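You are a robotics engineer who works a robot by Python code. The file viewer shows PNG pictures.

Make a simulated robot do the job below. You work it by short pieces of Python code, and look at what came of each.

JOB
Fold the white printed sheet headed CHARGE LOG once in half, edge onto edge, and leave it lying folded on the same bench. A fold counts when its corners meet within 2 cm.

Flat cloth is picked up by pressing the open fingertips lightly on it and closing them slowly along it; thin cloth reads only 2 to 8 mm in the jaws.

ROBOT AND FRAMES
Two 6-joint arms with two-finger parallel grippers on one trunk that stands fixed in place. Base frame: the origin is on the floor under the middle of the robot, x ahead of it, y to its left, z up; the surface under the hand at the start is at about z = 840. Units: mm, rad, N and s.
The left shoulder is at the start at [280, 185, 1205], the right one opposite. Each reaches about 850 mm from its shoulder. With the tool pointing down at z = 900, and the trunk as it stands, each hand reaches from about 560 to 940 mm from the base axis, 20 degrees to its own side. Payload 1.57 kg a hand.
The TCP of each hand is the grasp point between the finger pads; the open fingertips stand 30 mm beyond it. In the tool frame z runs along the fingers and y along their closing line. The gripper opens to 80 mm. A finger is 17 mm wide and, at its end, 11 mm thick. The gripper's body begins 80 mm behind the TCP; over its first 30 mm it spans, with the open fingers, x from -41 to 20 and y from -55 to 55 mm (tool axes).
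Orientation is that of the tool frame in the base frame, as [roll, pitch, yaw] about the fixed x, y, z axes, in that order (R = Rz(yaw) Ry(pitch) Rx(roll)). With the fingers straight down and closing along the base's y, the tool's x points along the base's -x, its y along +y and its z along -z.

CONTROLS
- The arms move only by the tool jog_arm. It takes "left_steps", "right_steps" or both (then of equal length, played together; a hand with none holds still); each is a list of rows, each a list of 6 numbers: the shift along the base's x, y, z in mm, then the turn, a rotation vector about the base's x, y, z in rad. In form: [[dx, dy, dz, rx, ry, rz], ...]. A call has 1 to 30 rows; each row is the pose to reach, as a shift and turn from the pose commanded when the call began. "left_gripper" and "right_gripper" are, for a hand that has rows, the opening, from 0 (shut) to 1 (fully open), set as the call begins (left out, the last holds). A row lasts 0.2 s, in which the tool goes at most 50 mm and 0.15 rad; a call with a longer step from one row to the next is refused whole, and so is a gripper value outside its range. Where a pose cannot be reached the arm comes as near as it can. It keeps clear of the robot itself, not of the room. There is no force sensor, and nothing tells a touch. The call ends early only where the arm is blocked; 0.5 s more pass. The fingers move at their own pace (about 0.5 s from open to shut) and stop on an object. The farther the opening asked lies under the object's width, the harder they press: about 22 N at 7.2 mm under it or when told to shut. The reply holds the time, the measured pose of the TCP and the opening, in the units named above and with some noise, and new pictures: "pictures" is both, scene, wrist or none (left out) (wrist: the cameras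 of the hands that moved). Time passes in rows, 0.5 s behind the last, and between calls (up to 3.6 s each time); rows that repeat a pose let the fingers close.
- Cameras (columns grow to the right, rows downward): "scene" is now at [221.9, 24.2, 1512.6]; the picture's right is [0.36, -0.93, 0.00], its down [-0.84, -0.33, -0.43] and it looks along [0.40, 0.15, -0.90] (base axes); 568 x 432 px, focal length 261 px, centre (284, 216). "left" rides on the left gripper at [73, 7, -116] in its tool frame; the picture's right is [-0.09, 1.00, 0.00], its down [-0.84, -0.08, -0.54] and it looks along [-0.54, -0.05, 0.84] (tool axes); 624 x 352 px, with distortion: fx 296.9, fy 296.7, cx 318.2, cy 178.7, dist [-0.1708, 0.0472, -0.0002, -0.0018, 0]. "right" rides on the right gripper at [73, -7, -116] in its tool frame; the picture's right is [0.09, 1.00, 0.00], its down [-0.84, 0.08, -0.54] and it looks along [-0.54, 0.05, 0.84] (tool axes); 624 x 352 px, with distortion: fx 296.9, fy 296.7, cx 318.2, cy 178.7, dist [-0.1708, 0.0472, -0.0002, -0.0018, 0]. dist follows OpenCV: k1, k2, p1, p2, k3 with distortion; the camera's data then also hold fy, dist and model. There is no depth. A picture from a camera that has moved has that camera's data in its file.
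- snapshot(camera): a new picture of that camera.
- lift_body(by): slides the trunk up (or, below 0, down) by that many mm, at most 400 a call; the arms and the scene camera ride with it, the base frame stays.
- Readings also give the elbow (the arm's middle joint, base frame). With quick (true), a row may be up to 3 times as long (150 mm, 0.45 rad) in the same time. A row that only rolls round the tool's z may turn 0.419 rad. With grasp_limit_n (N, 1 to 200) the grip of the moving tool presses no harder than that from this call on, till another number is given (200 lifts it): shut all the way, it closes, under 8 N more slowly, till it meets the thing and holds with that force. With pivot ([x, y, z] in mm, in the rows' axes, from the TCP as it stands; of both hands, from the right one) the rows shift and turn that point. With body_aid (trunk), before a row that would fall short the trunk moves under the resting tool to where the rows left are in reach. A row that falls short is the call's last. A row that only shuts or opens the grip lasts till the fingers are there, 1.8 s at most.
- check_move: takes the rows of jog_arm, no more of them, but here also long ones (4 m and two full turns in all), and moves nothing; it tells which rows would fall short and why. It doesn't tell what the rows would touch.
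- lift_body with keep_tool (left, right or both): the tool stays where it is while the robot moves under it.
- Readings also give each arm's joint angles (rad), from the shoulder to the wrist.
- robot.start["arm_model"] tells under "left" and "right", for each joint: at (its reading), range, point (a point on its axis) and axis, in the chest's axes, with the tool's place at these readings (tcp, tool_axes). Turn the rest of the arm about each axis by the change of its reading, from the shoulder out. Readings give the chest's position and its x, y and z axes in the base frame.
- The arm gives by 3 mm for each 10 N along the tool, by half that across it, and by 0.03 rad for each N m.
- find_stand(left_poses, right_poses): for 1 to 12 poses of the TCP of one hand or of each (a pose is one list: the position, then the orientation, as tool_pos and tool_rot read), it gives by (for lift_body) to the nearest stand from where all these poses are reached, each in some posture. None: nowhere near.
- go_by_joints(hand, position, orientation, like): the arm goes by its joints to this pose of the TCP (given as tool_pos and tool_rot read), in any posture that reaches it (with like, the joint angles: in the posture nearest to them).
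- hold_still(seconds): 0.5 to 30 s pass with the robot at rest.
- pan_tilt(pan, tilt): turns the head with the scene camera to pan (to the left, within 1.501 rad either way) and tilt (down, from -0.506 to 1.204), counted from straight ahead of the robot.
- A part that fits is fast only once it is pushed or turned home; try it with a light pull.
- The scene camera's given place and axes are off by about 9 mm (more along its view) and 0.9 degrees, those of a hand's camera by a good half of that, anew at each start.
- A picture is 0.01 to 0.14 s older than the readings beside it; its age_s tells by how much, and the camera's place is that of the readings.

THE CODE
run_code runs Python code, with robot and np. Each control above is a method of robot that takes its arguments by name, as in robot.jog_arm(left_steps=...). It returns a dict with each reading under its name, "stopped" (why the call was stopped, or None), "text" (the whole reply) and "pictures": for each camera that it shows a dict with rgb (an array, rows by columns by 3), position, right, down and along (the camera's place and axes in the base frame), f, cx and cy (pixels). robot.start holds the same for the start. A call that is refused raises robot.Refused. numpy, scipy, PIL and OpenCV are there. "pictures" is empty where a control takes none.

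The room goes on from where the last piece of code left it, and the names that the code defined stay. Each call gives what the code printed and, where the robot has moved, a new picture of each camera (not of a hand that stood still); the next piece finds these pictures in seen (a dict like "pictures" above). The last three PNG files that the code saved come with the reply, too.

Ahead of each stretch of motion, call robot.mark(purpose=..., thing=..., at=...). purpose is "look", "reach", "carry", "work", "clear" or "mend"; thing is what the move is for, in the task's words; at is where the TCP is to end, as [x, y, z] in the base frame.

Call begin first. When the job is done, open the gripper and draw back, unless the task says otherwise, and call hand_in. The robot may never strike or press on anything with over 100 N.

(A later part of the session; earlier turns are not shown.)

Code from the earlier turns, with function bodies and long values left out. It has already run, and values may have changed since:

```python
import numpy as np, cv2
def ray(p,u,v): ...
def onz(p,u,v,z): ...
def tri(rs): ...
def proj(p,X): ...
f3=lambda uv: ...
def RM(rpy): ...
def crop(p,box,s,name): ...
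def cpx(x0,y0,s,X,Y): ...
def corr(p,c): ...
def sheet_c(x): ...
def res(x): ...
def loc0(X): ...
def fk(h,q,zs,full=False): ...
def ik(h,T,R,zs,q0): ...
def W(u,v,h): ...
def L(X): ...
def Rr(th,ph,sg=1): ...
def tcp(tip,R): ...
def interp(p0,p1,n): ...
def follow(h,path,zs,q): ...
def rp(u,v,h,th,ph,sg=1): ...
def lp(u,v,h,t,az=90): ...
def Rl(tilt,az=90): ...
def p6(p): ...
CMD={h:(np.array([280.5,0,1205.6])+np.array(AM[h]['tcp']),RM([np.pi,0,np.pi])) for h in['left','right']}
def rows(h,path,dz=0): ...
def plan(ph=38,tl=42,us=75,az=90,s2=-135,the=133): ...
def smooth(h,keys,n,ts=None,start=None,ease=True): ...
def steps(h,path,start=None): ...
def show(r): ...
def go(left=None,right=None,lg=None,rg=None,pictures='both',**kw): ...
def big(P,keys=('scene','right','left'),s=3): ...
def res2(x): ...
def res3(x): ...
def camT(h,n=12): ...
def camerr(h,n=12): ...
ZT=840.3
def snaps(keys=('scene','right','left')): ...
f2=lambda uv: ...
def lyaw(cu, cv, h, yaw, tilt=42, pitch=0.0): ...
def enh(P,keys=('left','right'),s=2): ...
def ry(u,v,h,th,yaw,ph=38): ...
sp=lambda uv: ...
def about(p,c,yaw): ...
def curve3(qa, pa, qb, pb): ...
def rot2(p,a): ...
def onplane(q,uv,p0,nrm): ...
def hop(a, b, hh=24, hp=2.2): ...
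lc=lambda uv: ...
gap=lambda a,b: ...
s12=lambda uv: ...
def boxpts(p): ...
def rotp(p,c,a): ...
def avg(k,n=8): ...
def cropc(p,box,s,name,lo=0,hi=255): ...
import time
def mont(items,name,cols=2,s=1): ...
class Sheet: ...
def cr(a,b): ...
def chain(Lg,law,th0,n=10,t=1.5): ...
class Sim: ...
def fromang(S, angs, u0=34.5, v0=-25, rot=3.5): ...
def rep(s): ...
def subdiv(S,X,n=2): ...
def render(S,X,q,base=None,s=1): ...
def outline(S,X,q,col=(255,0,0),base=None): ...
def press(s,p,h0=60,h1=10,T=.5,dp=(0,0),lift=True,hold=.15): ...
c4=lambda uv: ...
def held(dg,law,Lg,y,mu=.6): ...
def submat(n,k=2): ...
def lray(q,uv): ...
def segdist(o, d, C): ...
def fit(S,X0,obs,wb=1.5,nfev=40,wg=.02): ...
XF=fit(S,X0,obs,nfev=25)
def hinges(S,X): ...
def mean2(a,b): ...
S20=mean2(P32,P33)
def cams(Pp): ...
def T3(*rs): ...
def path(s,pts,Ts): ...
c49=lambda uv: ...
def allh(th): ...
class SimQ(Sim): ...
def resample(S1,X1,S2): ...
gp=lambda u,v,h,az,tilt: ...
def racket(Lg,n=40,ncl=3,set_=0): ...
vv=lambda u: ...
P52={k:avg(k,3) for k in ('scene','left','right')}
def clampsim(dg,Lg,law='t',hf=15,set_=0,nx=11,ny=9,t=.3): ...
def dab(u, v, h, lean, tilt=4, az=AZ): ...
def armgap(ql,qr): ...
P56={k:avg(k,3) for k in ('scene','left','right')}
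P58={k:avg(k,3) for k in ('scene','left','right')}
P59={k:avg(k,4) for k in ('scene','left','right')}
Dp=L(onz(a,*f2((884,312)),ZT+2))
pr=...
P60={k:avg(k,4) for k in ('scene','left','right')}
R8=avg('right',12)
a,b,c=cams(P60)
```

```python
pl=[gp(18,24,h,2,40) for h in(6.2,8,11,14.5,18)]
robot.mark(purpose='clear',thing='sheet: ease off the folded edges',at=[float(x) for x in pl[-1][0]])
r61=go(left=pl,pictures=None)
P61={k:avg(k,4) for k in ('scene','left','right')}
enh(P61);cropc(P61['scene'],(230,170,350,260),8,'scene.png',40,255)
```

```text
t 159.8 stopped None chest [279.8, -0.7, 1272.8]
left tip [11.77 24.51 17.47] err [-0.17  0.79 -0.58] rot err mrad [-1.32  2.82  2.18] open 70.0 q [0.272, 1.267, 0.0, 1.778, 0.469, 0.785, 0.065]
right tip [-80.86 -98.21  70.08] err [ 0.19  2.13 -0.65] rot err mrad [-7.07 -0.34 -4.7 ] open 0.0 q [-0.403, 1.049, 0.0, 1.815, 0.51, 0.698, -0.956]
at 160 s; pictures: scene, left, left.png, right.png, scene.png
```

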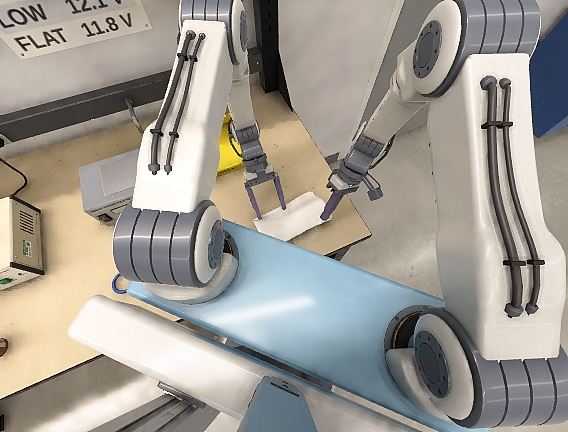

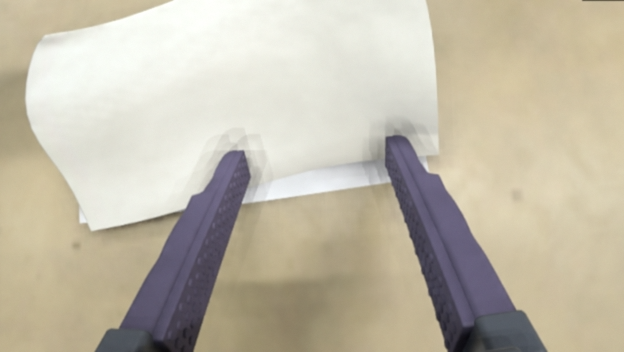

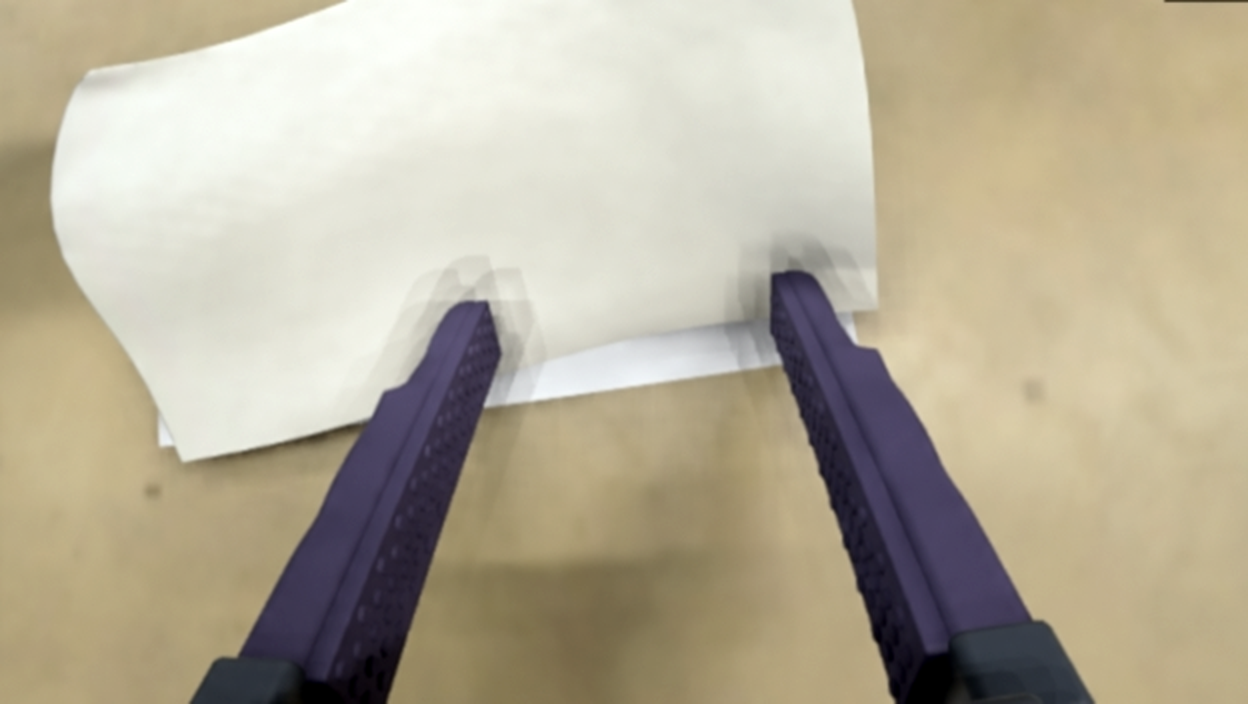

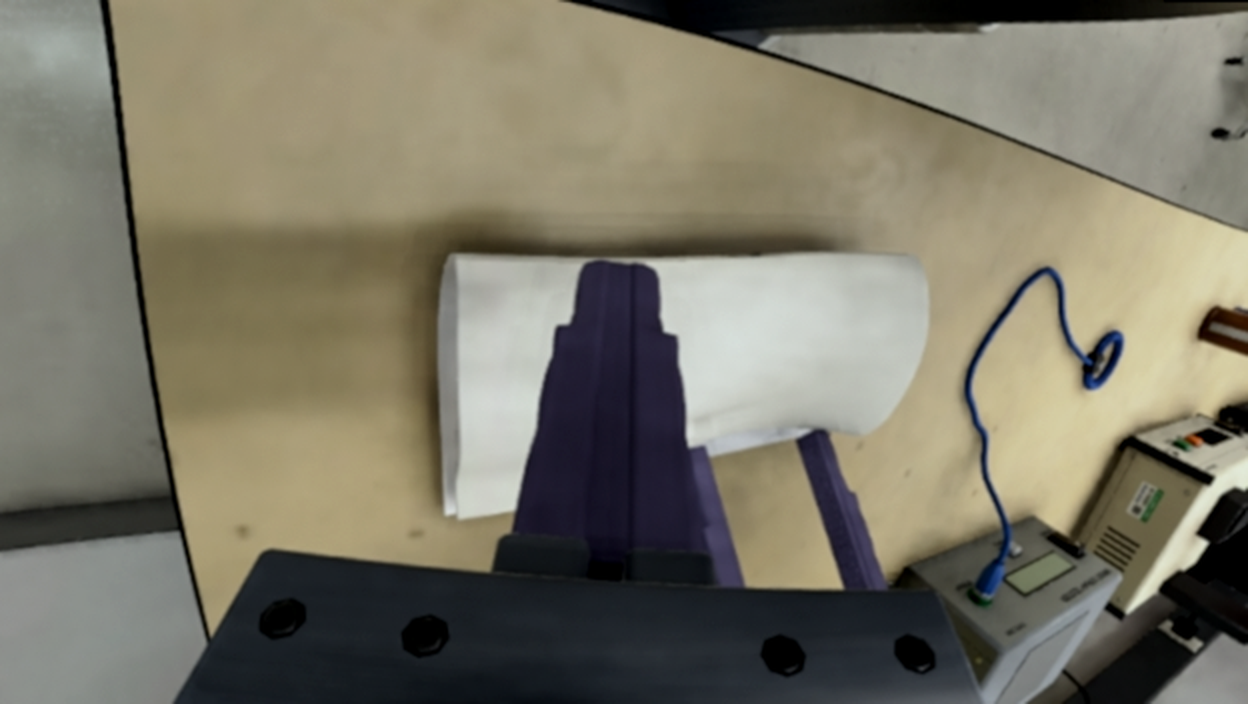

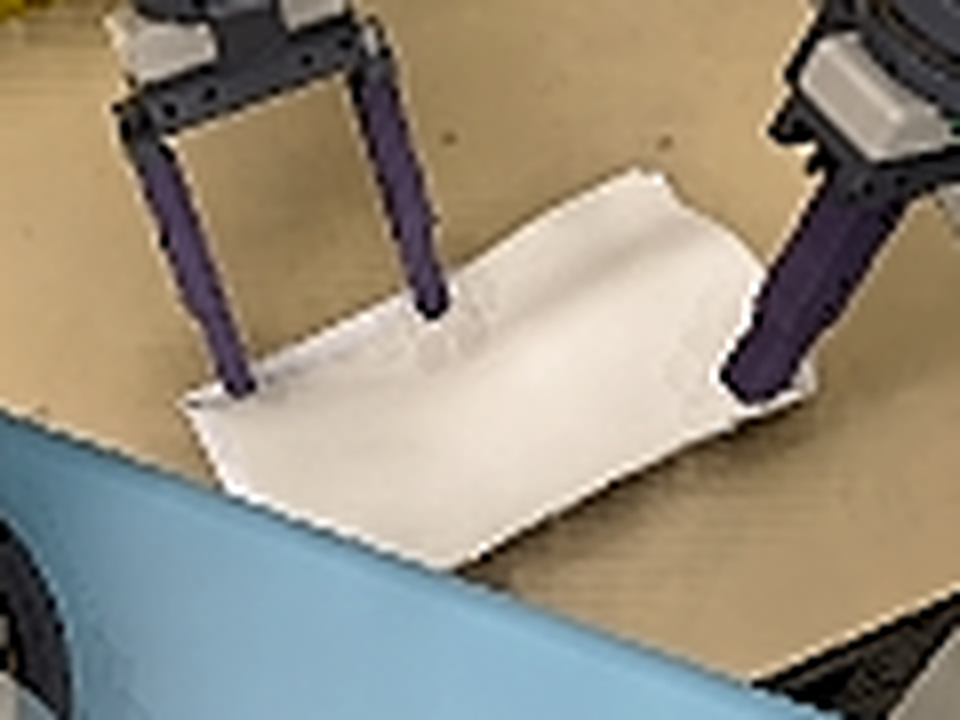

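```python
import os
print(os.cpu_count())
a,b,c=cams(S20)
Bf=L(onz(b,*f2((600,487)),ZT+3));Af=L(onz(b,*f2((543,5)),ZT+2));ex=(Af-Bf)/np.linalg.norm(Af-Bf);nn_=np.array([-ex[1],ex[0],0]);print(Bf,Af,np.linalg.norm(Af-Bf))
for x in((529,105),(590,190),(655,280),(700,345),(770,425),(830,500),(900,590),(978,695)):
    print([(round((p-Bf)@ex),round((p-Bf)@nn_,1)) for p in(L(onz(a,*f2(x),ZT+h)) for h in(2,8,15))])
print('state 52');a,b,c=cams(P52)
Bf=np.array([43.5,-126,1]);ex=np.array([-.116,.993,0]);nn_=np.array([-ex[1],ex[0],0])
for x in((249,274),(330,280),(400,284),(480,291),(600,299),(750,313),(830,328),(900,348),(977,371)):
    print([(round((p-Bf)@ex),round((p-Bf)@nn_,1)) for p in(L(onz(b,*f2(x),ZT+h)) for h in(2,8,15))])
print('state 56');a,b,c=cams(P56)
for x in((0,343),(200,327),(400,302),(500,293),(572,290)):
    print([(round((p-Bf)@ex),round((p-Bf)@nn_,1)) for p in(L(onz(b,*f2(x),ZT+h)) for h in(2,8,15))])
a,b,c=cams(P61)
print('C',T3((a,f2((183,462))),(b,f2((459,520)))),'B',T3((a,f2((160,446))),(b,f2((445,514)))))
print('D',[np.round(L(onz(a,*f2((878,310)),ZT+h))) for h in(5,10,15,20)],'A side',L(onz(a,*f2((858,335)),ZT+1)))
```

```text
2
[ 31.87 -95.4    3.  ] [ -6.79 114.96   2.  ] 213.89053298584068
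[(1, np.float64(133.2)), (5, np.float64(132.4)), (9, np.float64(131.5))]
[(33, np.float64(131.0)), (35, np.float64(130.3)), (38, np.float64(129.5))]
[(64, np.float64(129.1)), (65, np.float64(128.5)), (67, np.float64(127.8))]
[(85, np.float64(127.6)), (85, np.float64(127.0)), (86, np.float64(126.4))]
[(112, np.float64(128.9)), (112, np.float64(128.3)), (111, np.float64(127.6))]
[(137, np.float64(129.1)), (136, np.float64(128.5)), (134, np.float64(127.7))]
[(168, np.float64(129.2)), (165, np.float64(128.5)), (162, np.float64(127.8))]
[(205, np.float64(128.7)), (201, np.float64(128.1)), (196, np.float64(127.4))]
state 52
[(-2, np.float64(126.8)), (2, np.float64(128.8)), (7, np.float64(131.2))]
[(24, np.float64(126.5)), (27, np.float64(128.5)), (30, np.float64(130.9))]
[(45, np.float64(126.6)), (48, np.float64(128.7)), (50, np.float64(131.0))]
[(69, np.float64(126.2)), (70, np.float64(128.2)), (72, np.float64(130.6))]
[(103, np.float64(126.4)), (104, np.float64(128.5)), (104, np.float64(130.8))]
[(147, np.float64(125.9)), (146, np.float64(127.9)), (144, np.float64(130.3))]
[(173, np.float64(123.3)), (170, np.float64(125.5)), (167, np.float64(128.0))]
[(197, np.float64(118.8)), (194, np.float64(121.1)), (190, np.float64(123.8))]
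[(227, np.float64(113.1)), (222, np.float64(115.6)), (217, np.float64(118.6))]
state 56
[(56, np.float64(122.5)), (59, np.float64(124.8)), (64, np.float64(127.5))]
[(100, np.float64(123.8)), (102, np.float64(126.1)), (104, np.float64(128.7))]
[(149, np.float64(127.7)), (149, np.float64(129.8)), (150, np.float64(132.3))]
[(176, np.float64(129.1)), (175, np.float64(131.1)), (174, np.float64(133.5))]
[(196, np.float64(129.3)), (194, np.float64(131.3)), (192, np.float64(133.7))]
C (array([  47.9, -121.8,    5.2]), [0.2, 0.2]) B (array([  42.5, -128.8,    7.3]), [0.1, 0.1])
D [array([12., 91.,  5.]), array([13., 90., 10.]), array([14., 88., 15.]), array([14., 86., 20.])] A side [17.82 86.32  1.  ]
at 160 s; pictures: none, as the robot has not moved
```

```python
P61={k:avg(k,10) for k in ('scene','left','right')}
cropc(P61['left'],(60,170,200,250),9,'m1.png',90,255)
cropc(P61['right'],(205,115,285,275),7,'m2.png',70,225)
cropc(P61['left'],(230,120,450,220),6,'m3.png',90,255)
```

```text
at 160 s; pictures: m1.png, m2.png, m3.png
```

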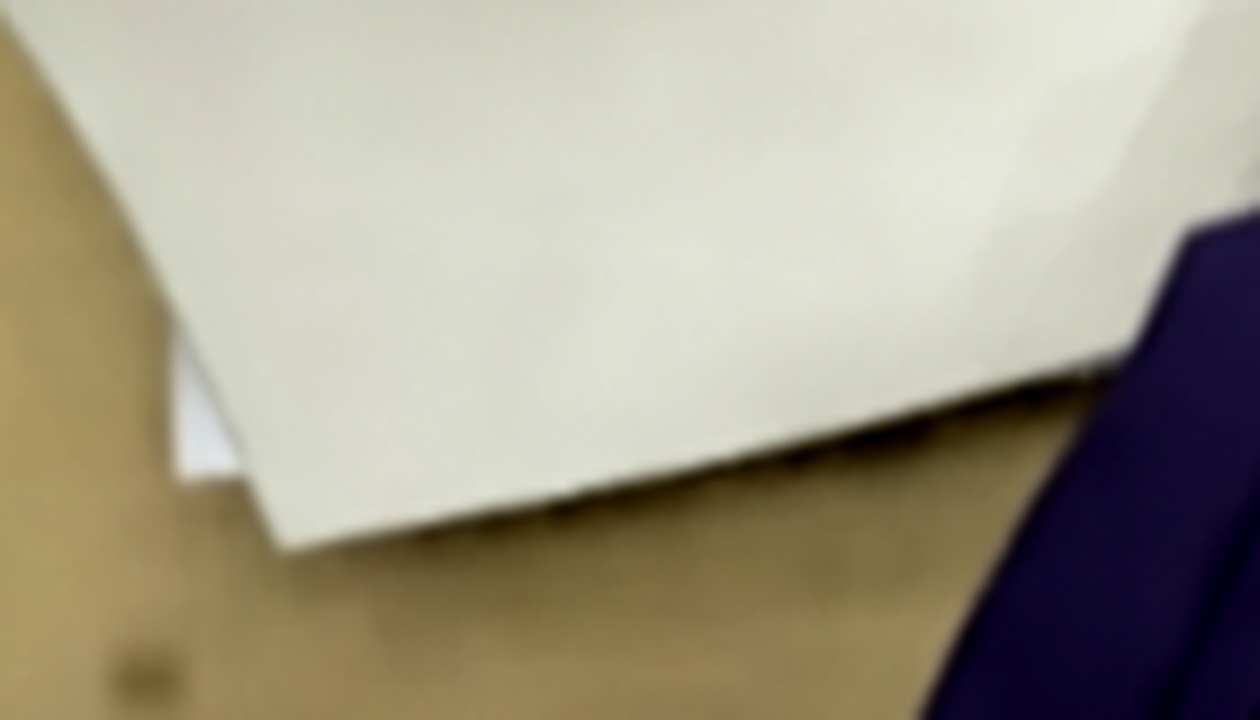

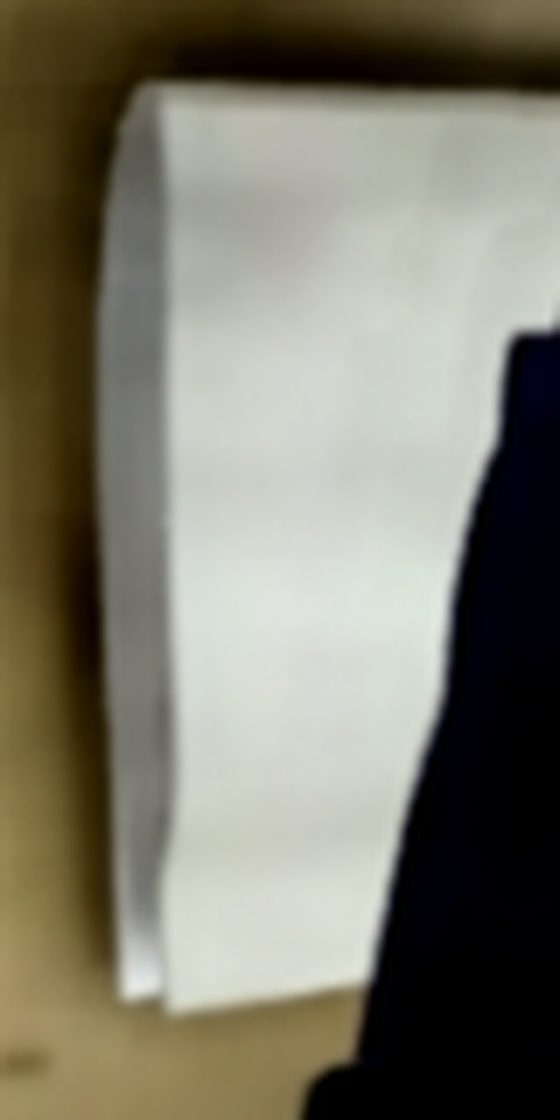

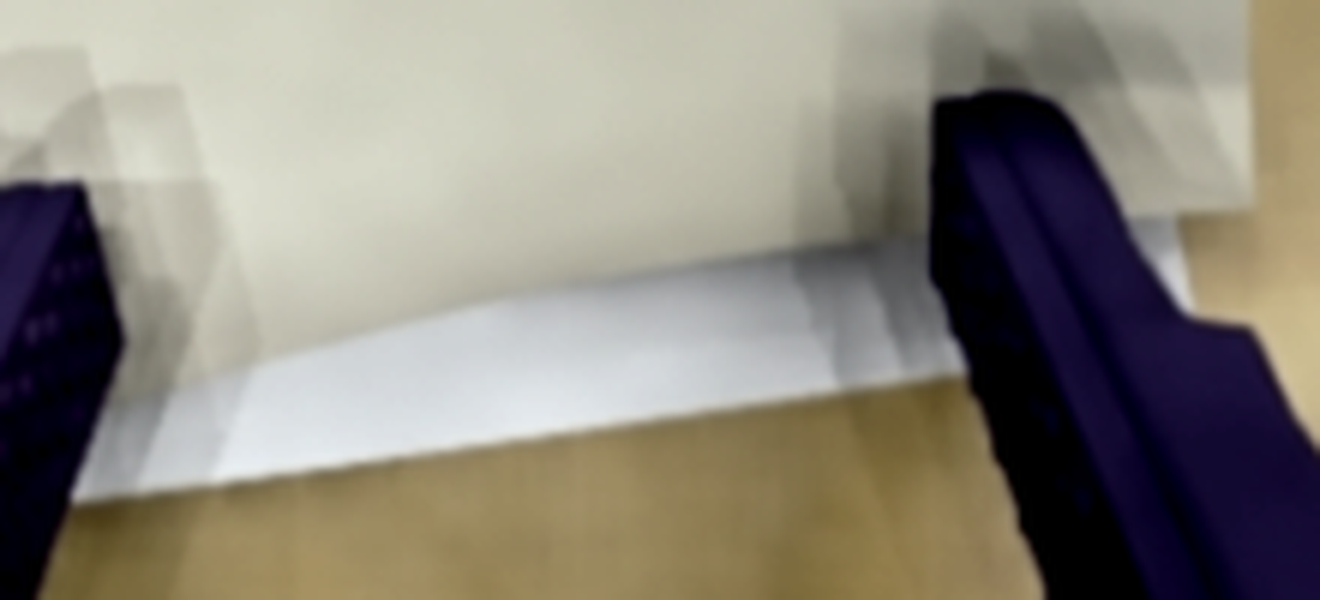

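```python
class SimN(Sim):
    def pairs(s): s.C=(np.zeros((0,s.S.n)),np.zeros((0,3)))
def midrow(S,i=5): return (S.I[S.H[:,0]]==i)&(S.I[S.H[:,1]]==i)
t0=time.time();FR={}
for dg in('b','alt'):
  S=Sheet(diag=dg)
  for law,Lg,st in(('t',55,0),('t',62,0),('t',70,0),('t',70,45),('t',80,45),('t',80,90),('t',100,90),('t',130,120),('q',68,0),('q',75,0),('q',85,0)):
    s=SimN(S,XF+[0,0,1],Lg,law,mu=1.5,damp=12);s.th0[midrow(S)]=np.radians(st);s.run(1.0);FR[dg,law,Lg,st]=s;print(dg,law,Lg,st,rep(s),round(time.time()-t0))
```

```text
b t 55 0 C-B [13. 46. -0.] D-A [-50.  29.   0.] crestR 53 crestL 43 hA 0 vmax 0 1
b t 62 0 C-B [20. 66.  0.] D-A [-59.  41.  13.] crestR 59 crestL 48 hA 0 vmax 1 2
b t 70 0 C-B [-213.   -6.  124.] D-A [-249.  -19.   73.] crestR 72 crestL 29 hA 0 vmax 1040 3
b t 70 45 C-B [ 2. 30.  0.] D-A [-32.  22.  25.] crestR 46 crestL 45 hA 0 vmax 1 4
b t 80 45 C-B [-275.  -30.   27.] D-A [-271.  -30.   40.] crestR 18 crestL 29 hA 0 vmax 780 6
b t 80 90 C-B [ 0. 12.  0.] D-A [-12.   9.  17.] crestR 31 crestL 32 hA 0 vmax 1 7
b t 100 90 C-B [-140.  -20.  140.] D-A [-140.  -20.  140.] crestR 83 crestL 83 hA 0 vmax 4 9
b t 130 120 C-B [-40.  -3. 100.] D-A [-46.  -3. 103.] crestR 62 crestL 64 hA 0 vmax 3 13
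b q 68 0 C-B [-15.  55.  59.] D-A [-96.  29.  70.] crestR 70 crestL 62 hA 0 vmax 187 14
b q 75 0 C-B [-278.  -30.    0.] D-A [-278.  -30.   -0.] crestR 0 crestL 0 hA 0 vmax 0 15
b q 85 0 C-B [-278.  -27.    0.] D-A [-278.  -27.    0.] crestR 0 crestL 0 hA 0 vmax 0 17
alt t 55 0 C-B [-2. 19.  0.] D-A [-31.  13.   0.] crestR 54 crestL 48 hA 0 vmax 0 18
alt t 62 0 C-B [ 1.  0. -0.] D-A [ 2. -0. -0.] crestR 59 crestL 58 hA 0 vmax 5 19
alt t 70 0 C-B [-278.  -31.   -0.] D-A [-278.  -32.    0.] crestR 0 crestL 0 hA 0 vmax 0 20
alt t 70 45 C-B [-24.  -3.  58.] D-A [-24.  -3.  58.] crestR 60 crestL 60 hA 0 vmax 53 23
alt t 80 45 C-B [-275.  -35.    0.] D-A [-275.  -35.    0.] crestR 7 crestL 7 hA 0 vmax 224 24
alt t 80 90 C-B [-5. -1.  8.] D-A [-4. -1.  8.] crestR 30 crestL 30 hA 0 vmax 4 26
alt t 100 90 C-B [-140.  -20.  140.] D-A [-139.  -20.  140.] crestR 83 crestL 83 hA 0 vmax 8 27
alt t 130 120 C-B [-42.  -6. 102.] D-A [-42.  -6. 102.] crestR 63 crestL 63 hA 0 vmax 3 31
alt q 68 0 C-B [-126.  -14.  122.] D-A [-126.  -14.  122.] crestR 77 crestL 77 hA 0 vmax 643 32
alt q 75 0 C-B [-278.  -31.    0.] D-A [-278.  -32.    0.] crestR 0 crestL 0 hA 0 vmax 0 33
alt q 85 0 C-B [-277.  -34.    0.] D-A [-277.  -34.   -0.] crestR 0 crestL 0 hA 0 vmax 0 35
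at 160 s; pictures: none, as the robot has not moved
```

```python
class SimQN(SimQ):
    def pairs(s): s.C=(np.zeros((0,s.S.n)),np.zeros((0,3)))
t0=time.time();FQ={}
for dg in('b','alt'):
  S=Sheet(diag=dg)
  for Lg in(62,72,85,110):
    wb=9810*Lg**3/(S.m[0]*S.dx**2)
    for rr in(15,30,60,150):
        s=SimQN(S,XF+[0,0,1],Lg,wb*rr,mu=1.0,damp=12).run(1.0);FQ[dg,Lg,rr]=s
        print(dg,Lg,rr,rep(s),np.round((np.linalg.norm(s.X[S.E[:,0]]-s.X[S.E[:,1]],axis=1)/S.l0-1).min(),2),round(time.time()-t0))
```

```text
b 62 15 C-B [15. 56.  0.] D-A [-51.  40.  -0.] crestR 47 crestL 33 hA 0 vmax 0 -0.11 0
b 62 30 C-B [16. 54. -0.] D-A [-51.  37.   1.] crestR 52 crestL 39 hA 0 vmax 0 -0.05 0
b 62 60 C-B [15. 56. -0.] D-A [-54.  36.   5.] crestR 54 crestL 42 hA 0 vmax 0 -0.03 1
b 62 150 C-B [16. 54.  0.] D-A [-51.  35.   6.] crestR 55 crestL 44 hA 0 vmax 1 -0.01 1
b 72 15 C-B [-103.   40.  133.] D-A [-183.   11.   97.] crestR 92 crestL 46 hA 0 vmax 722 -0.04 1
b 72 30 C-B [-215.   -2.  125.] D-A [-249.  -16.   74.] crestR 74 crestL 29 hA 0 vmax 1034 -0.01 2
b 72 60 C-B [-255.  -22.   85.] D-A [-268.  -28.   45.] crestR 50 crestL 18 hA 0 vmax 1106 -0.0 2
b 72 150 C-B [-260.  -21.   77.] D-A [-270.  -26.   41.] crestR 46 crestL 16 hA 0 vmax 1162 -0.0 2
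b 85 15 C-B [-279.  -25.    0.] D-A [-279.  -25.   -0.] crestR 0 crestL 0 hA 0 vmax 0 -0.0 3
b 85 30 C-B [-278.  -28.   -0.] D-A [-278.  -28.    0.] crestR 0 crestL 0 hA 0 vmax 0 -0.0 3
b 85 60 C-B [-278.  -31.   -0.] D-A [-278.  -31.    0.] crestR 0 crestL 0 hA 0 vmax 0 -0.0 3
b 85 150 C-B [-278.  -25.    0.] D-A [-278.  -25.    0.] crestR 0 crestL 0 hA 0 vmax 0 -0.0 4
b 110 15 C-B [-279.  -21.    0.] D-A [-279.  -21.   -0.] crestR 0 crestL 0 hA 0 vmax 0 -0.0 4
b 110 30 C-B [-279.  -21.   -0.] D-A [-279.  -21.    0.] crestR 0 crestL 0 hA 0 vmax 0 -0.0 4
b 110 60 C-B [-279.  -20.   -0.] D-A [-279.  -20.    0.] crestR 0 crestL 0 hA 0 vmax 0 -0.0 5
b 110 150 C-B [-279.   -8.    0.] D-A [-279.   -8.   -0.] crestR 0 crestL 0 hA 0 vmax 0 -0.0 6
alt 62 15 C-B [-0. 10. -0.] D-A [-15.   8.   0.] crestR 44 crestL 40 hA 0 vmax 0 -0.09 6
alt 62 30 C-B [-4.  7.  0.] D-A [-16.   5.   0.] crestR 47 crestL 43 hA 0 vmax 0 -0.05 6
alt 62 60 C-B [-6.  6. -0.] D-A [-16.   4.   0.] crestR 48 crestL 46 hA 0 vmax 0 -0.03 7
alt 62 150 C-B [-6.  5.  0.] D-A [-15.   3.   0.] crestR 51 crestL 48 hA 0 vmax 1 -0.02 7
alt 72 15 C-B [-251.  -32.   82.] D-A [-251.  -32.   82.] crestR 43 crestL 43 hA 0 vmax 851 -0.0 7
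alt 72 30 C-B [-272.  -36.   39.] D-A [-271.  -36.   39.] crestR 19 crestL 19 hA 0 vmax 1041 -0.0 8
alt 72 60 C-B [-276.  -33.   20.] D-A [-276.  -33.   20.] crestR 8 crestL 8 hA 0 vmax 1061 -0.0 8
alt 72 150 C-B [-277.  -33.    0.] D-A [-277.  -34.   -0.] crestR 0 crestL 0 hA 0 vmax 0 -0.0 8
alt 85 15 C-B [-277.  -39.   -0.] D-A [-277.  -39.    0.] crestR 0 crestL 0 hA 0 vmax 0 -0.0 9
alt 85 30 C-B [-276.  -42.    0.] D-A [-276.  -42.   -0.] crestR 0 crestL 0 hA 0 vmax 0 -0.0 9
alt 85 60 C-B [-277.  -38.    0.] D-A [-277.  -38.    0.] crestR 0 crestL 0 hA 0 vmax 0 -0.0 9
alt 85 150 C-B [-277.  -37.   -0.] D-A [-277.  -37.    0.] crestR 0 crestL 0 hA 0 vmax 0 -0.0 10
alt 110 15 C-B [-275.  -49.    0.] D-A [-275.  -49.   -0.] crestR 0 crestL 0 hA 0 vmax 0 -0.0 10
alt 110 30 C-B [-276.  -46.   -0.] D-A [-276.  -46.    0.] crestR 0 crestL 0 hA 0 vmax 0 -0.0 10
alt 110 60 C-B [-276.  -47.    0.] D-A [-276.  -47.   -0.] crestR 0 crestL 0 hA 0 vmax 0 -0.0 11
alt 110 150 C-B [-275.  -47.   -0.] D-A [-275.  -47.    0.] crestR 0 crestL 0 hA 0 vmax 0 -0.0 12
at 160 s; pictures: none, as the robot has not moved
```

```python
class SimT(SimN):
    ties=None
    def pairs(s):
        if s.ties is None: s.C=(np.zeros((0,s.S.n)),np.zeros((0,3)));return
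        # each tie: a two-sided sticking contact
        Wm=np.r_[s.ties,s.ties];n=np.r_[np.tile([0,0,1.],(len(s.ties),1)),np.tile([0,0,-1.],(len(s.ties),1))];s.C=(Wm,n)
def bary(S,i,j):
    w=np.zeros(S.n);i0,j0=min(int(i),S.nx-2),min(int(j),S.ny-2);a,b=i-i0,j-j0
    for di,dj,x in((0,0,(1-a)*(1-b)),(1,0,a*(1-b)),(0,1,(1-a)*b),(1,1,a*b)): w[(i0+di)*S.ny+j0+dj]+=x
    return w
def runt(s,T,ties,k=4e4):
    # ties as springs, applied between short runs
    Wm=np.array(ties);n=int(T/(4*s.dt))
    for it in range(n):
        d=Wm@s.X;dv=Wm@s.V;s.V-=Wm.T@(k*d+120*dv)*4*s.dt;s.run(4.001*s.dt)
    s.F=(k*(Wm@s.X))*s.S.m[0]*8e-8/1e3;return s
t0=time.time();TS={}
for dg in('b','alt','a'):
  S=Sheet(diag=dg);tie=bary(S,9.2,7.8)-bary(S,0.05,6.9)
  for Lg in(62,72,85,110):
    s=SimN(S,XF+[0,0,1],Lg,'t',mu=1.0,damp=14);runt(s,.9,[tie]);TS[dg,Lg]=s;print(dg,Lg,rep(s),'hB',round(s.X[8,2]),np.round(s.F,4),round(time.time()-t0))
```

```text
b 62 C-B [13. 34. -9.] D-A [-31.  25.   9.] crestR 56 crestL 50 hA 0 vmax 70 hB 9 [[-0.    0.01  0.  ]] 1
b 72 C-B [ 11.  37. -10.] D-A [-25.  26.  38.] crestR 58 crestL 65 hA 0 vmax 86 hB 10 [[-0.    0.01  0.01]] 3
b 85 C-B [ 8. 40. -8.] D-A [-25.  24.  64.] crestR 59 crestL 79 hA 0 vmax 92 hB 14 [[-0.01  0.01  0.01]] 4
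b 110 C-B [ 4. 46.  9.] D-A [-45.  16.  95.] crestR 61 crestL 97 hA 7 vmax 161 hB 22 [[-0.01  0.02  0.04]] 7
alt 62 C-B [ 13.  28. -12.] D-A [-23.  20.  11.] crestR 58 crestL 57 hA 0 vmax 54 hB 12 [[-0.   -0.    0.01]] 8
alt 72 C-B [ 13.  29. -12.] D-A [-8. 20. 42.] crestR 58 crestL 71 hA 0 vmax 60 hB 12 [[ 0.   -0.    0.01]] 9
alt 85 C-B [ 12.  30. -10.] D-A [-1. 14. 76.] crestR 58 crestL 90 hA 0 vmax 78 hB 16 [[-0.   -0.01  0.01]] 11
alt 110 C-B [13. 28.  5.] D-A [-13.   4. 116.] crestR 60 crestL 111 hA 1 vmax 158 hB 27 [[-0.   -0.01  0.04]] 13
a 62 C-B [17. 20. -9.] D-A [-10.  13.   4.] crestR 54 crestL 59 hA 0 vmax 193 hB 9 [[ 0.   -0.02  0.01]] 14
a 72 C-B [ 16.  18. -10.] D-A [14.  9. 39.] crestR 54 crestL 74 hA 0 vmax 208 hB 10 [[ 0.   -0.02  0.01]] 16
a 85 C-B [ 17.  12. -10.] D-A [32.  0. 62.] crestR 55 crestL 88 hA 0 vmax 232 hB 10 [[ 0.01 -0.03  0.01]] 17
a 110 C-B [20. -1.  2.] D-A [ 40. -17.  94.] crestR 58 crestL 103 hA 0 vmax 264 hB 17 [[ 0.01 -0.06  0.03]] 19
at 160 s; pictures: none, as the robot has not moved
```

```python
pl=[gp(18,24,h,2,40) for h in(20.5,24,27.5,30)]
robot.mark(purpose='clear',thing='sheet: ease off the folded edges',at=[float(x) for x in pl[-1][0]])
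r62=go(left=pl,pictures=None)
P62={k:avg(k,5) for k in ('scene','left','right')}
enh(P62);cropc(P62['scene'],(230,170,350,260),8,'scene.png',40,255)
```

```text
t 161.2 stopped None chest [279.8, -0.8, 1272.8]
left tip [11.01 23.99 29.87] err [-0.93  0.27 -0.18] rot err mrad [-1.32  2.82  2.18] open 70.0 q [0.272, 1.229, 0.0, 1.808, 0.466, 0.792, 0.07]
right tip [-81.   -98.21  69.98] err [ 0.05  2.13 -0.75] rot err mrad [-7.07 -0.34 -4.7 ] open 0.0 q [-0.403, 1.049, 0.0, 1.815, 0.51, 0.698, -0.956]
at 161 s; pictures: scene, left, left.png, right.png, scene.png
```

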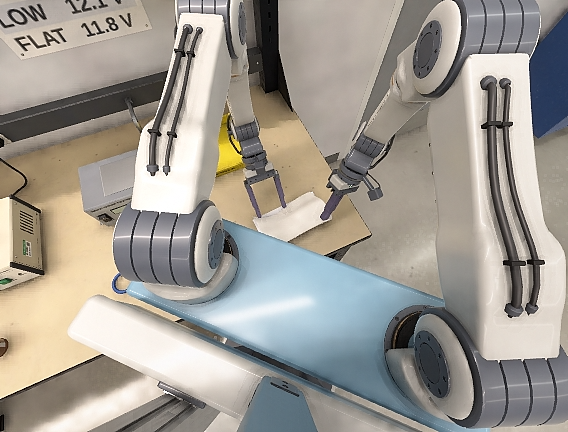

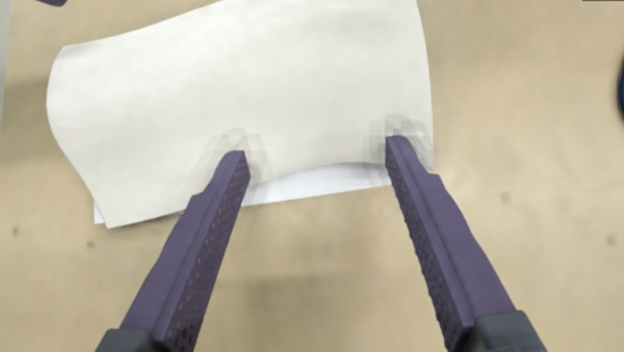

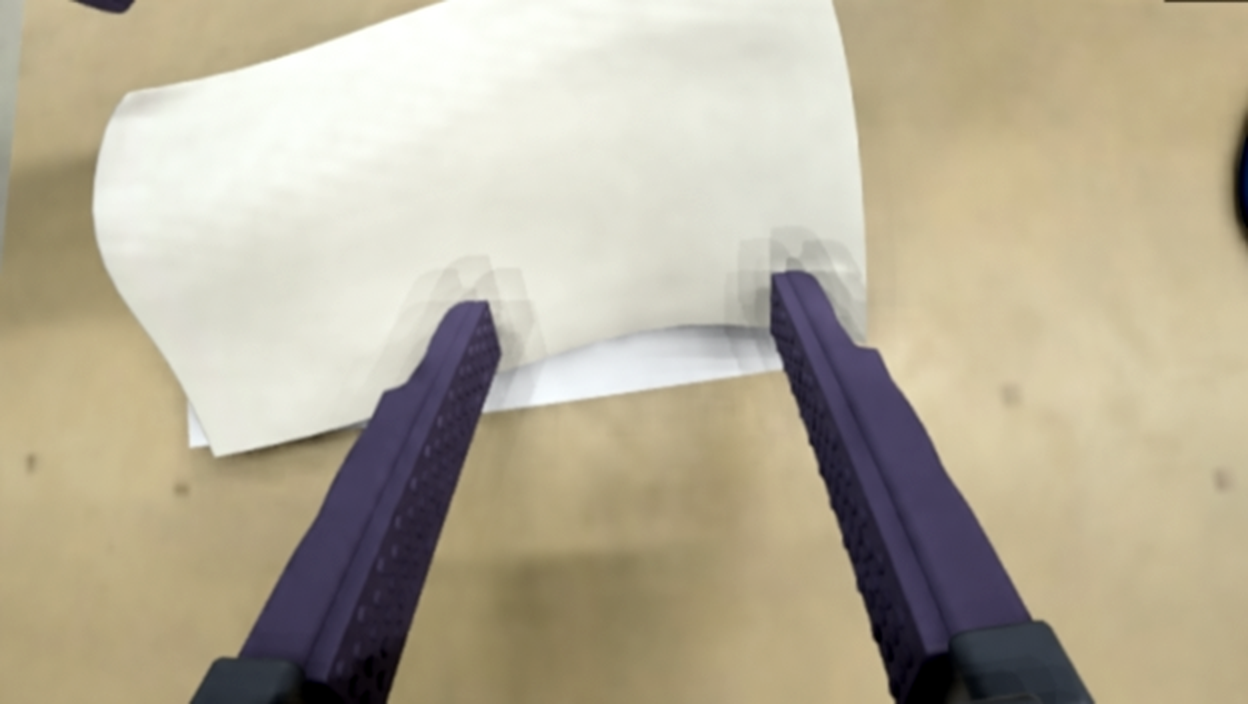

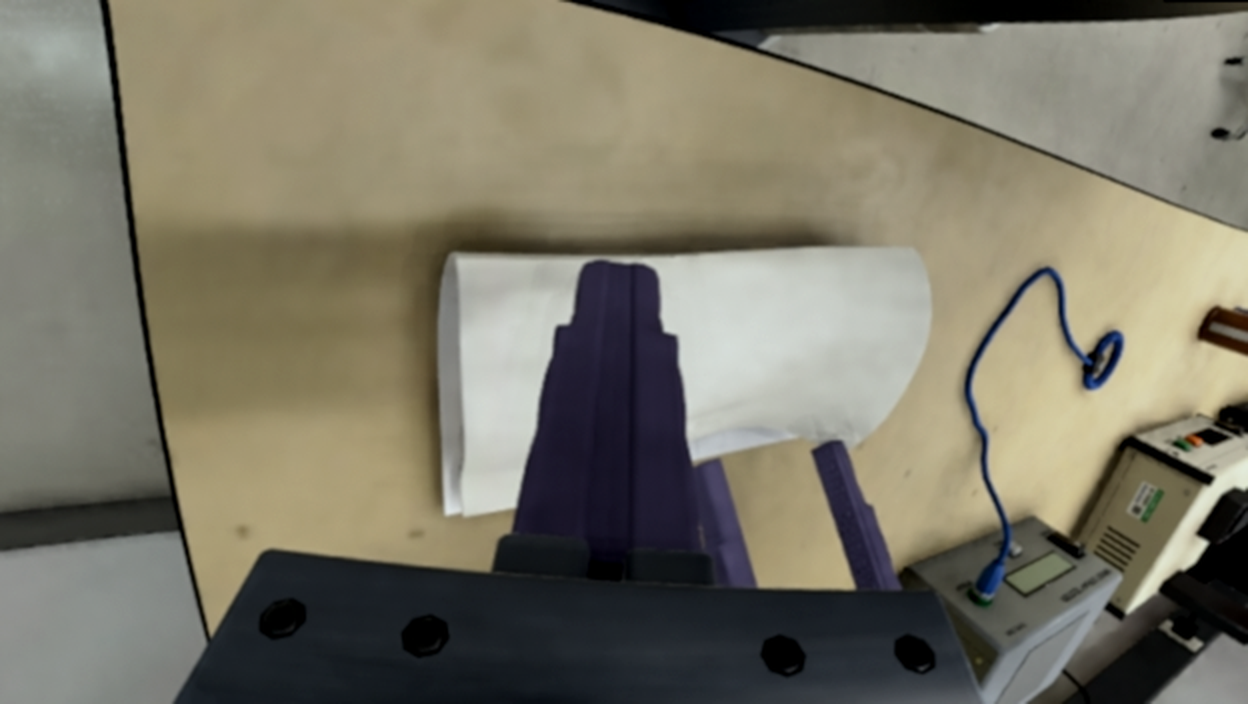

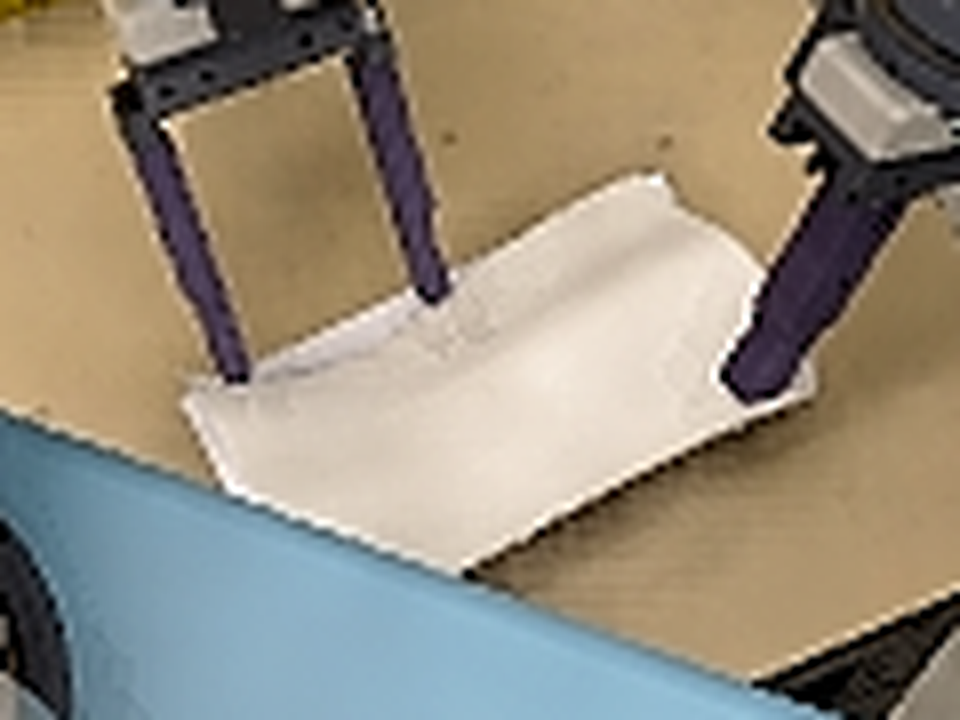

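```python
a,b,c=cams(P62)
print('C',T3((a,f2((216,457))),(b,f2((464,517)))),'B',T3((a,f2((190,447))),(b,f2((445,515)))))
print('D',T3((a,f2((867,345))),(b,f2((856,448)))))
print('left edge',[(np.round(p).tolist(),e) for p,e in curve3(a,[f2(x) for x in[(833,2),(848,70),(858,150),(864,230),(867,300)]],b,[f2(x) for x in[(912,248),(926,270),(932,310),(922,355),(900,395),(878,425),(856,448)]])])
print('right edge',[(np.round(p).tolist(),e) for p,e in curve3(a,[f2(x) for x in[(128,93),(105,135),(93,200),(105,265),(140,325),(180,385)]],b,[f2(x) for x in[(455,252),(458,280),(460,350),(463,420),(465,460),(462,490),(464,517)]])])
print('far edge',[(np.round(p).tolist(),e) for p,e in curve3(a,[f2(x) for x in[(280,443),(500,373),(550,357),(600,341),(650,329),(700,324),(765,327)]],b,[f2(x) for x in[(464,517),(516,510),(600,480),(692,442),(720,431),(750,427),(780,430),(810,441),(856,448)]])])
print('bottom far',[(np.round(p).tolist(),e) for p,e in curve3(a,[f2(x) for x in[(500,411),(600,397),(700,382),(780,370)]],b,[f2(x) for x in[(445,515),(695,461),(750,449),(800,438),(850,425)]])])
cropc(P62['right'],(330,110,480,240),8,'m1.png',70,235)
cropc(P62['left'],(230,120,450,220),6,'m3.png',90,255)
```

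```text
C (array([  45.9, -119.6,    5.4]), [0.6, 0.6]) B (array([  42.3, -128.5,    7.4]), [0.4, 0.4])
D (array([19.1, 86.1, 29.4]), [4.0, 4.0])
left edge [([-59.0, 78.0, 54.0], 0.0), ([-41.0, 80.0, 52.0], 0.1), ([-22.0, 81.0, 48.0], 0.1), ([-4.0, 81.0, 42.0], 0.0), ([12.0, 83.0, 35.0], 0.1)]
right edge [([-73.0, -138.0, 35.0], 0.0), ([-54.0, -136.0, 41.0], 0.0), ([-32.0, -134.0, 44.0], 0.1), ([-12.0, -131.0, 40.0], 0.1), ([4.0, -128.0, 30.0], 0.0), ([22.0, -124.0, 16.0], 0.0)]
far edge [([41.0, -91.0, 9.0], 0.1), ([22.0, -19.0, 5.0], 0.1), ([18.0, -3.0, 4.0], 0.1), ([14.0, 12.0, 4.0], 0.0), ([11.0, 27.0, 6.0], 0.1), ([11.0, 42.0, 11.0], 0.0), ([15.0, 59.0, 19.0], 0.0)]
bottom far [([33.0, -20.0, 3.0], 0.0), ([30.0, 11.0, 3.0], 0.1), ([27.0, 41.0, 3.0], 0.1), ([25.0, 65.0, 2.0], 0.1)]
at 161 s; pictures: m1.png, m3.png
```

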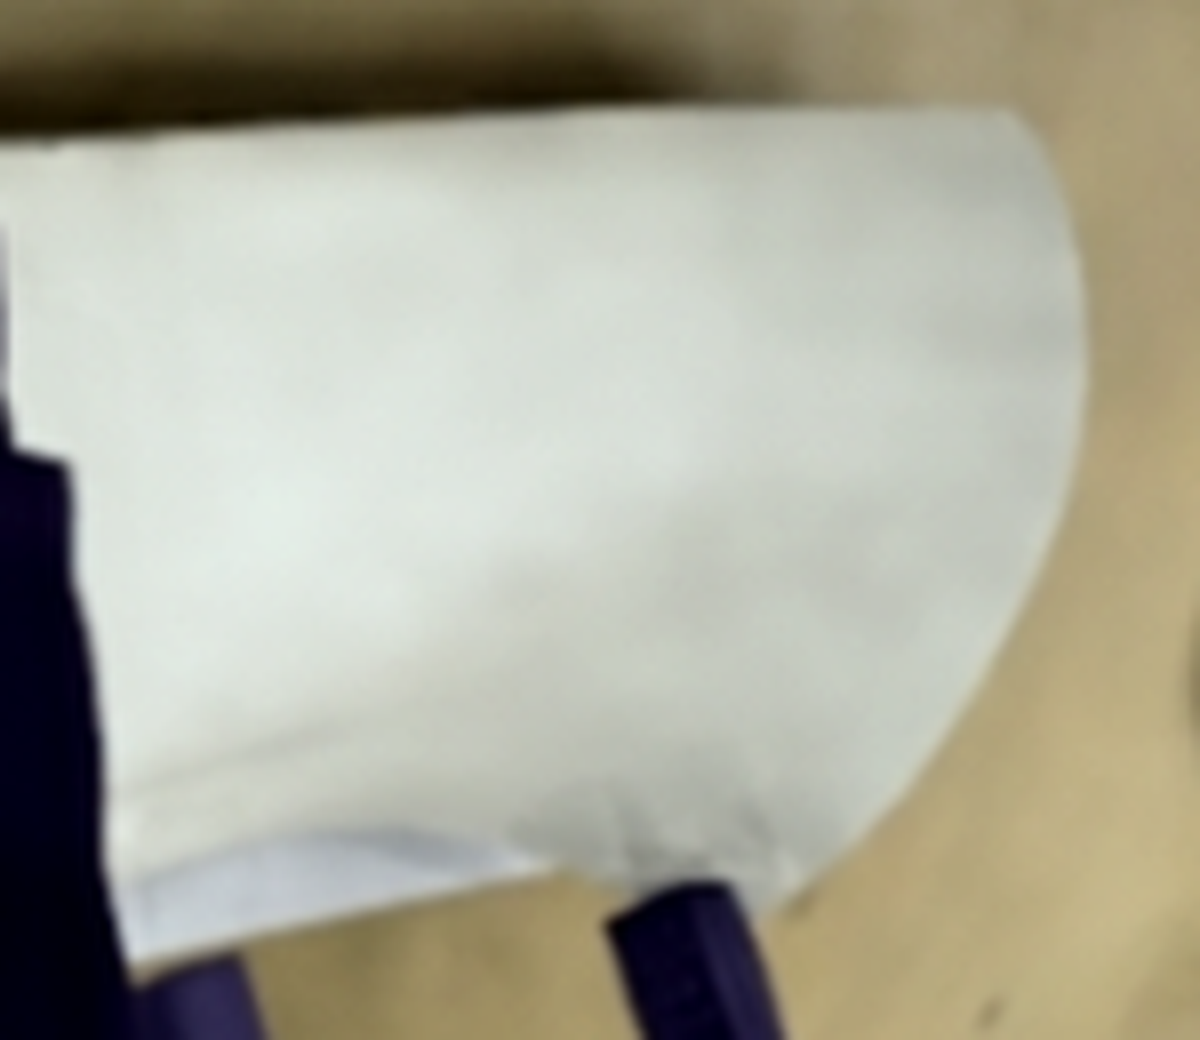

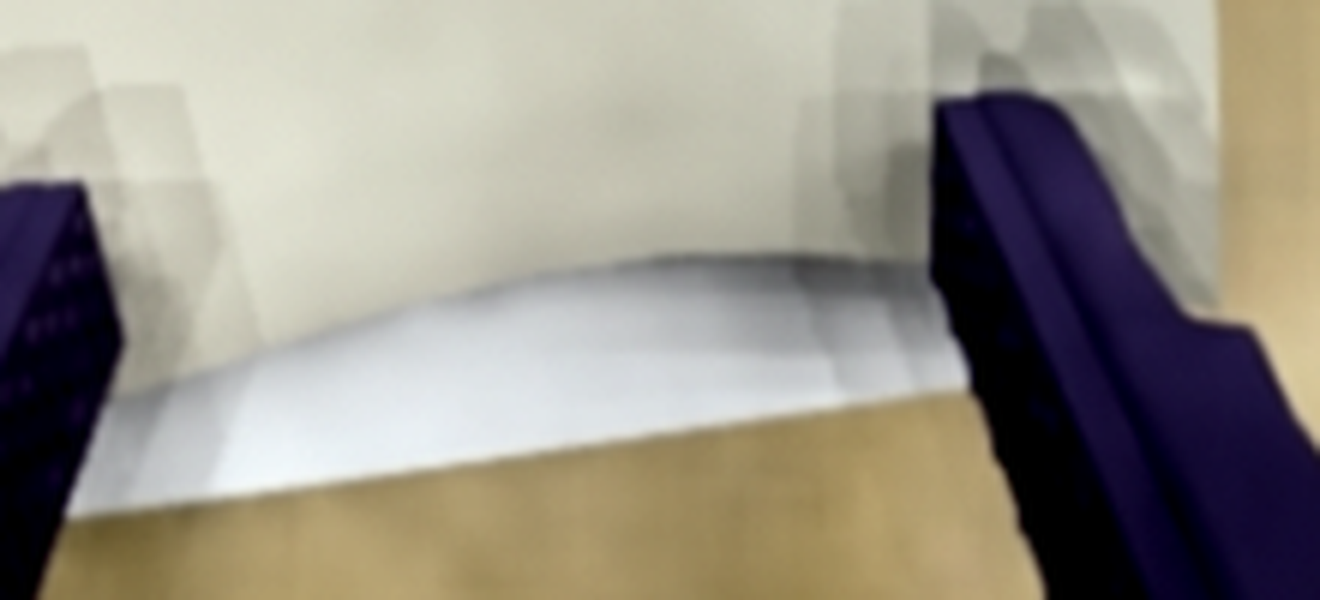

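```python
pl=smooth('left',[gp(18,25,44,3,40),gp(14,28,58,5,40),gp(4,30,66,7,40)],9)
print(min(gap(p,CMD['right']) for p in pl))
robot.mark(purpose='mend',thing='sheet: press the raised left corner farther in',at=[float(x) for x in pl[-1][0]])
r63=go(left=pl,pictures=None)
P63={k:avg(k,5) for k in ('scene','left','right')}
enh(P63);cropc(P63['scene'],(230,170,350,260),8,'scene.png',40,255)
```

```text
82.31131411424428
t 163.3 stopped None chest [279.8, -0.8, 1272.8]
left tip [-2.12 28.28 64.8 ] err [-0.18 -1.09 -1.18] rot err mrad [-1.84 -1.36 -7.45] open 70.0 q [0.297, 1.108, 0.0, 1.962, 0.536, 0.756, 0.051]
right tip [-81.   -98.21  69.88] err [ 0.05  2.13 -0.85] rot err mrad [-7.07 -0.34 -4.7 ] open 0.0 q [-0.403, 1.049, 0.0, 1.815, 0.51, 0.698, -0.956]
at 163 s; pictures: scene, left, left.png, right.png, scene.png
```

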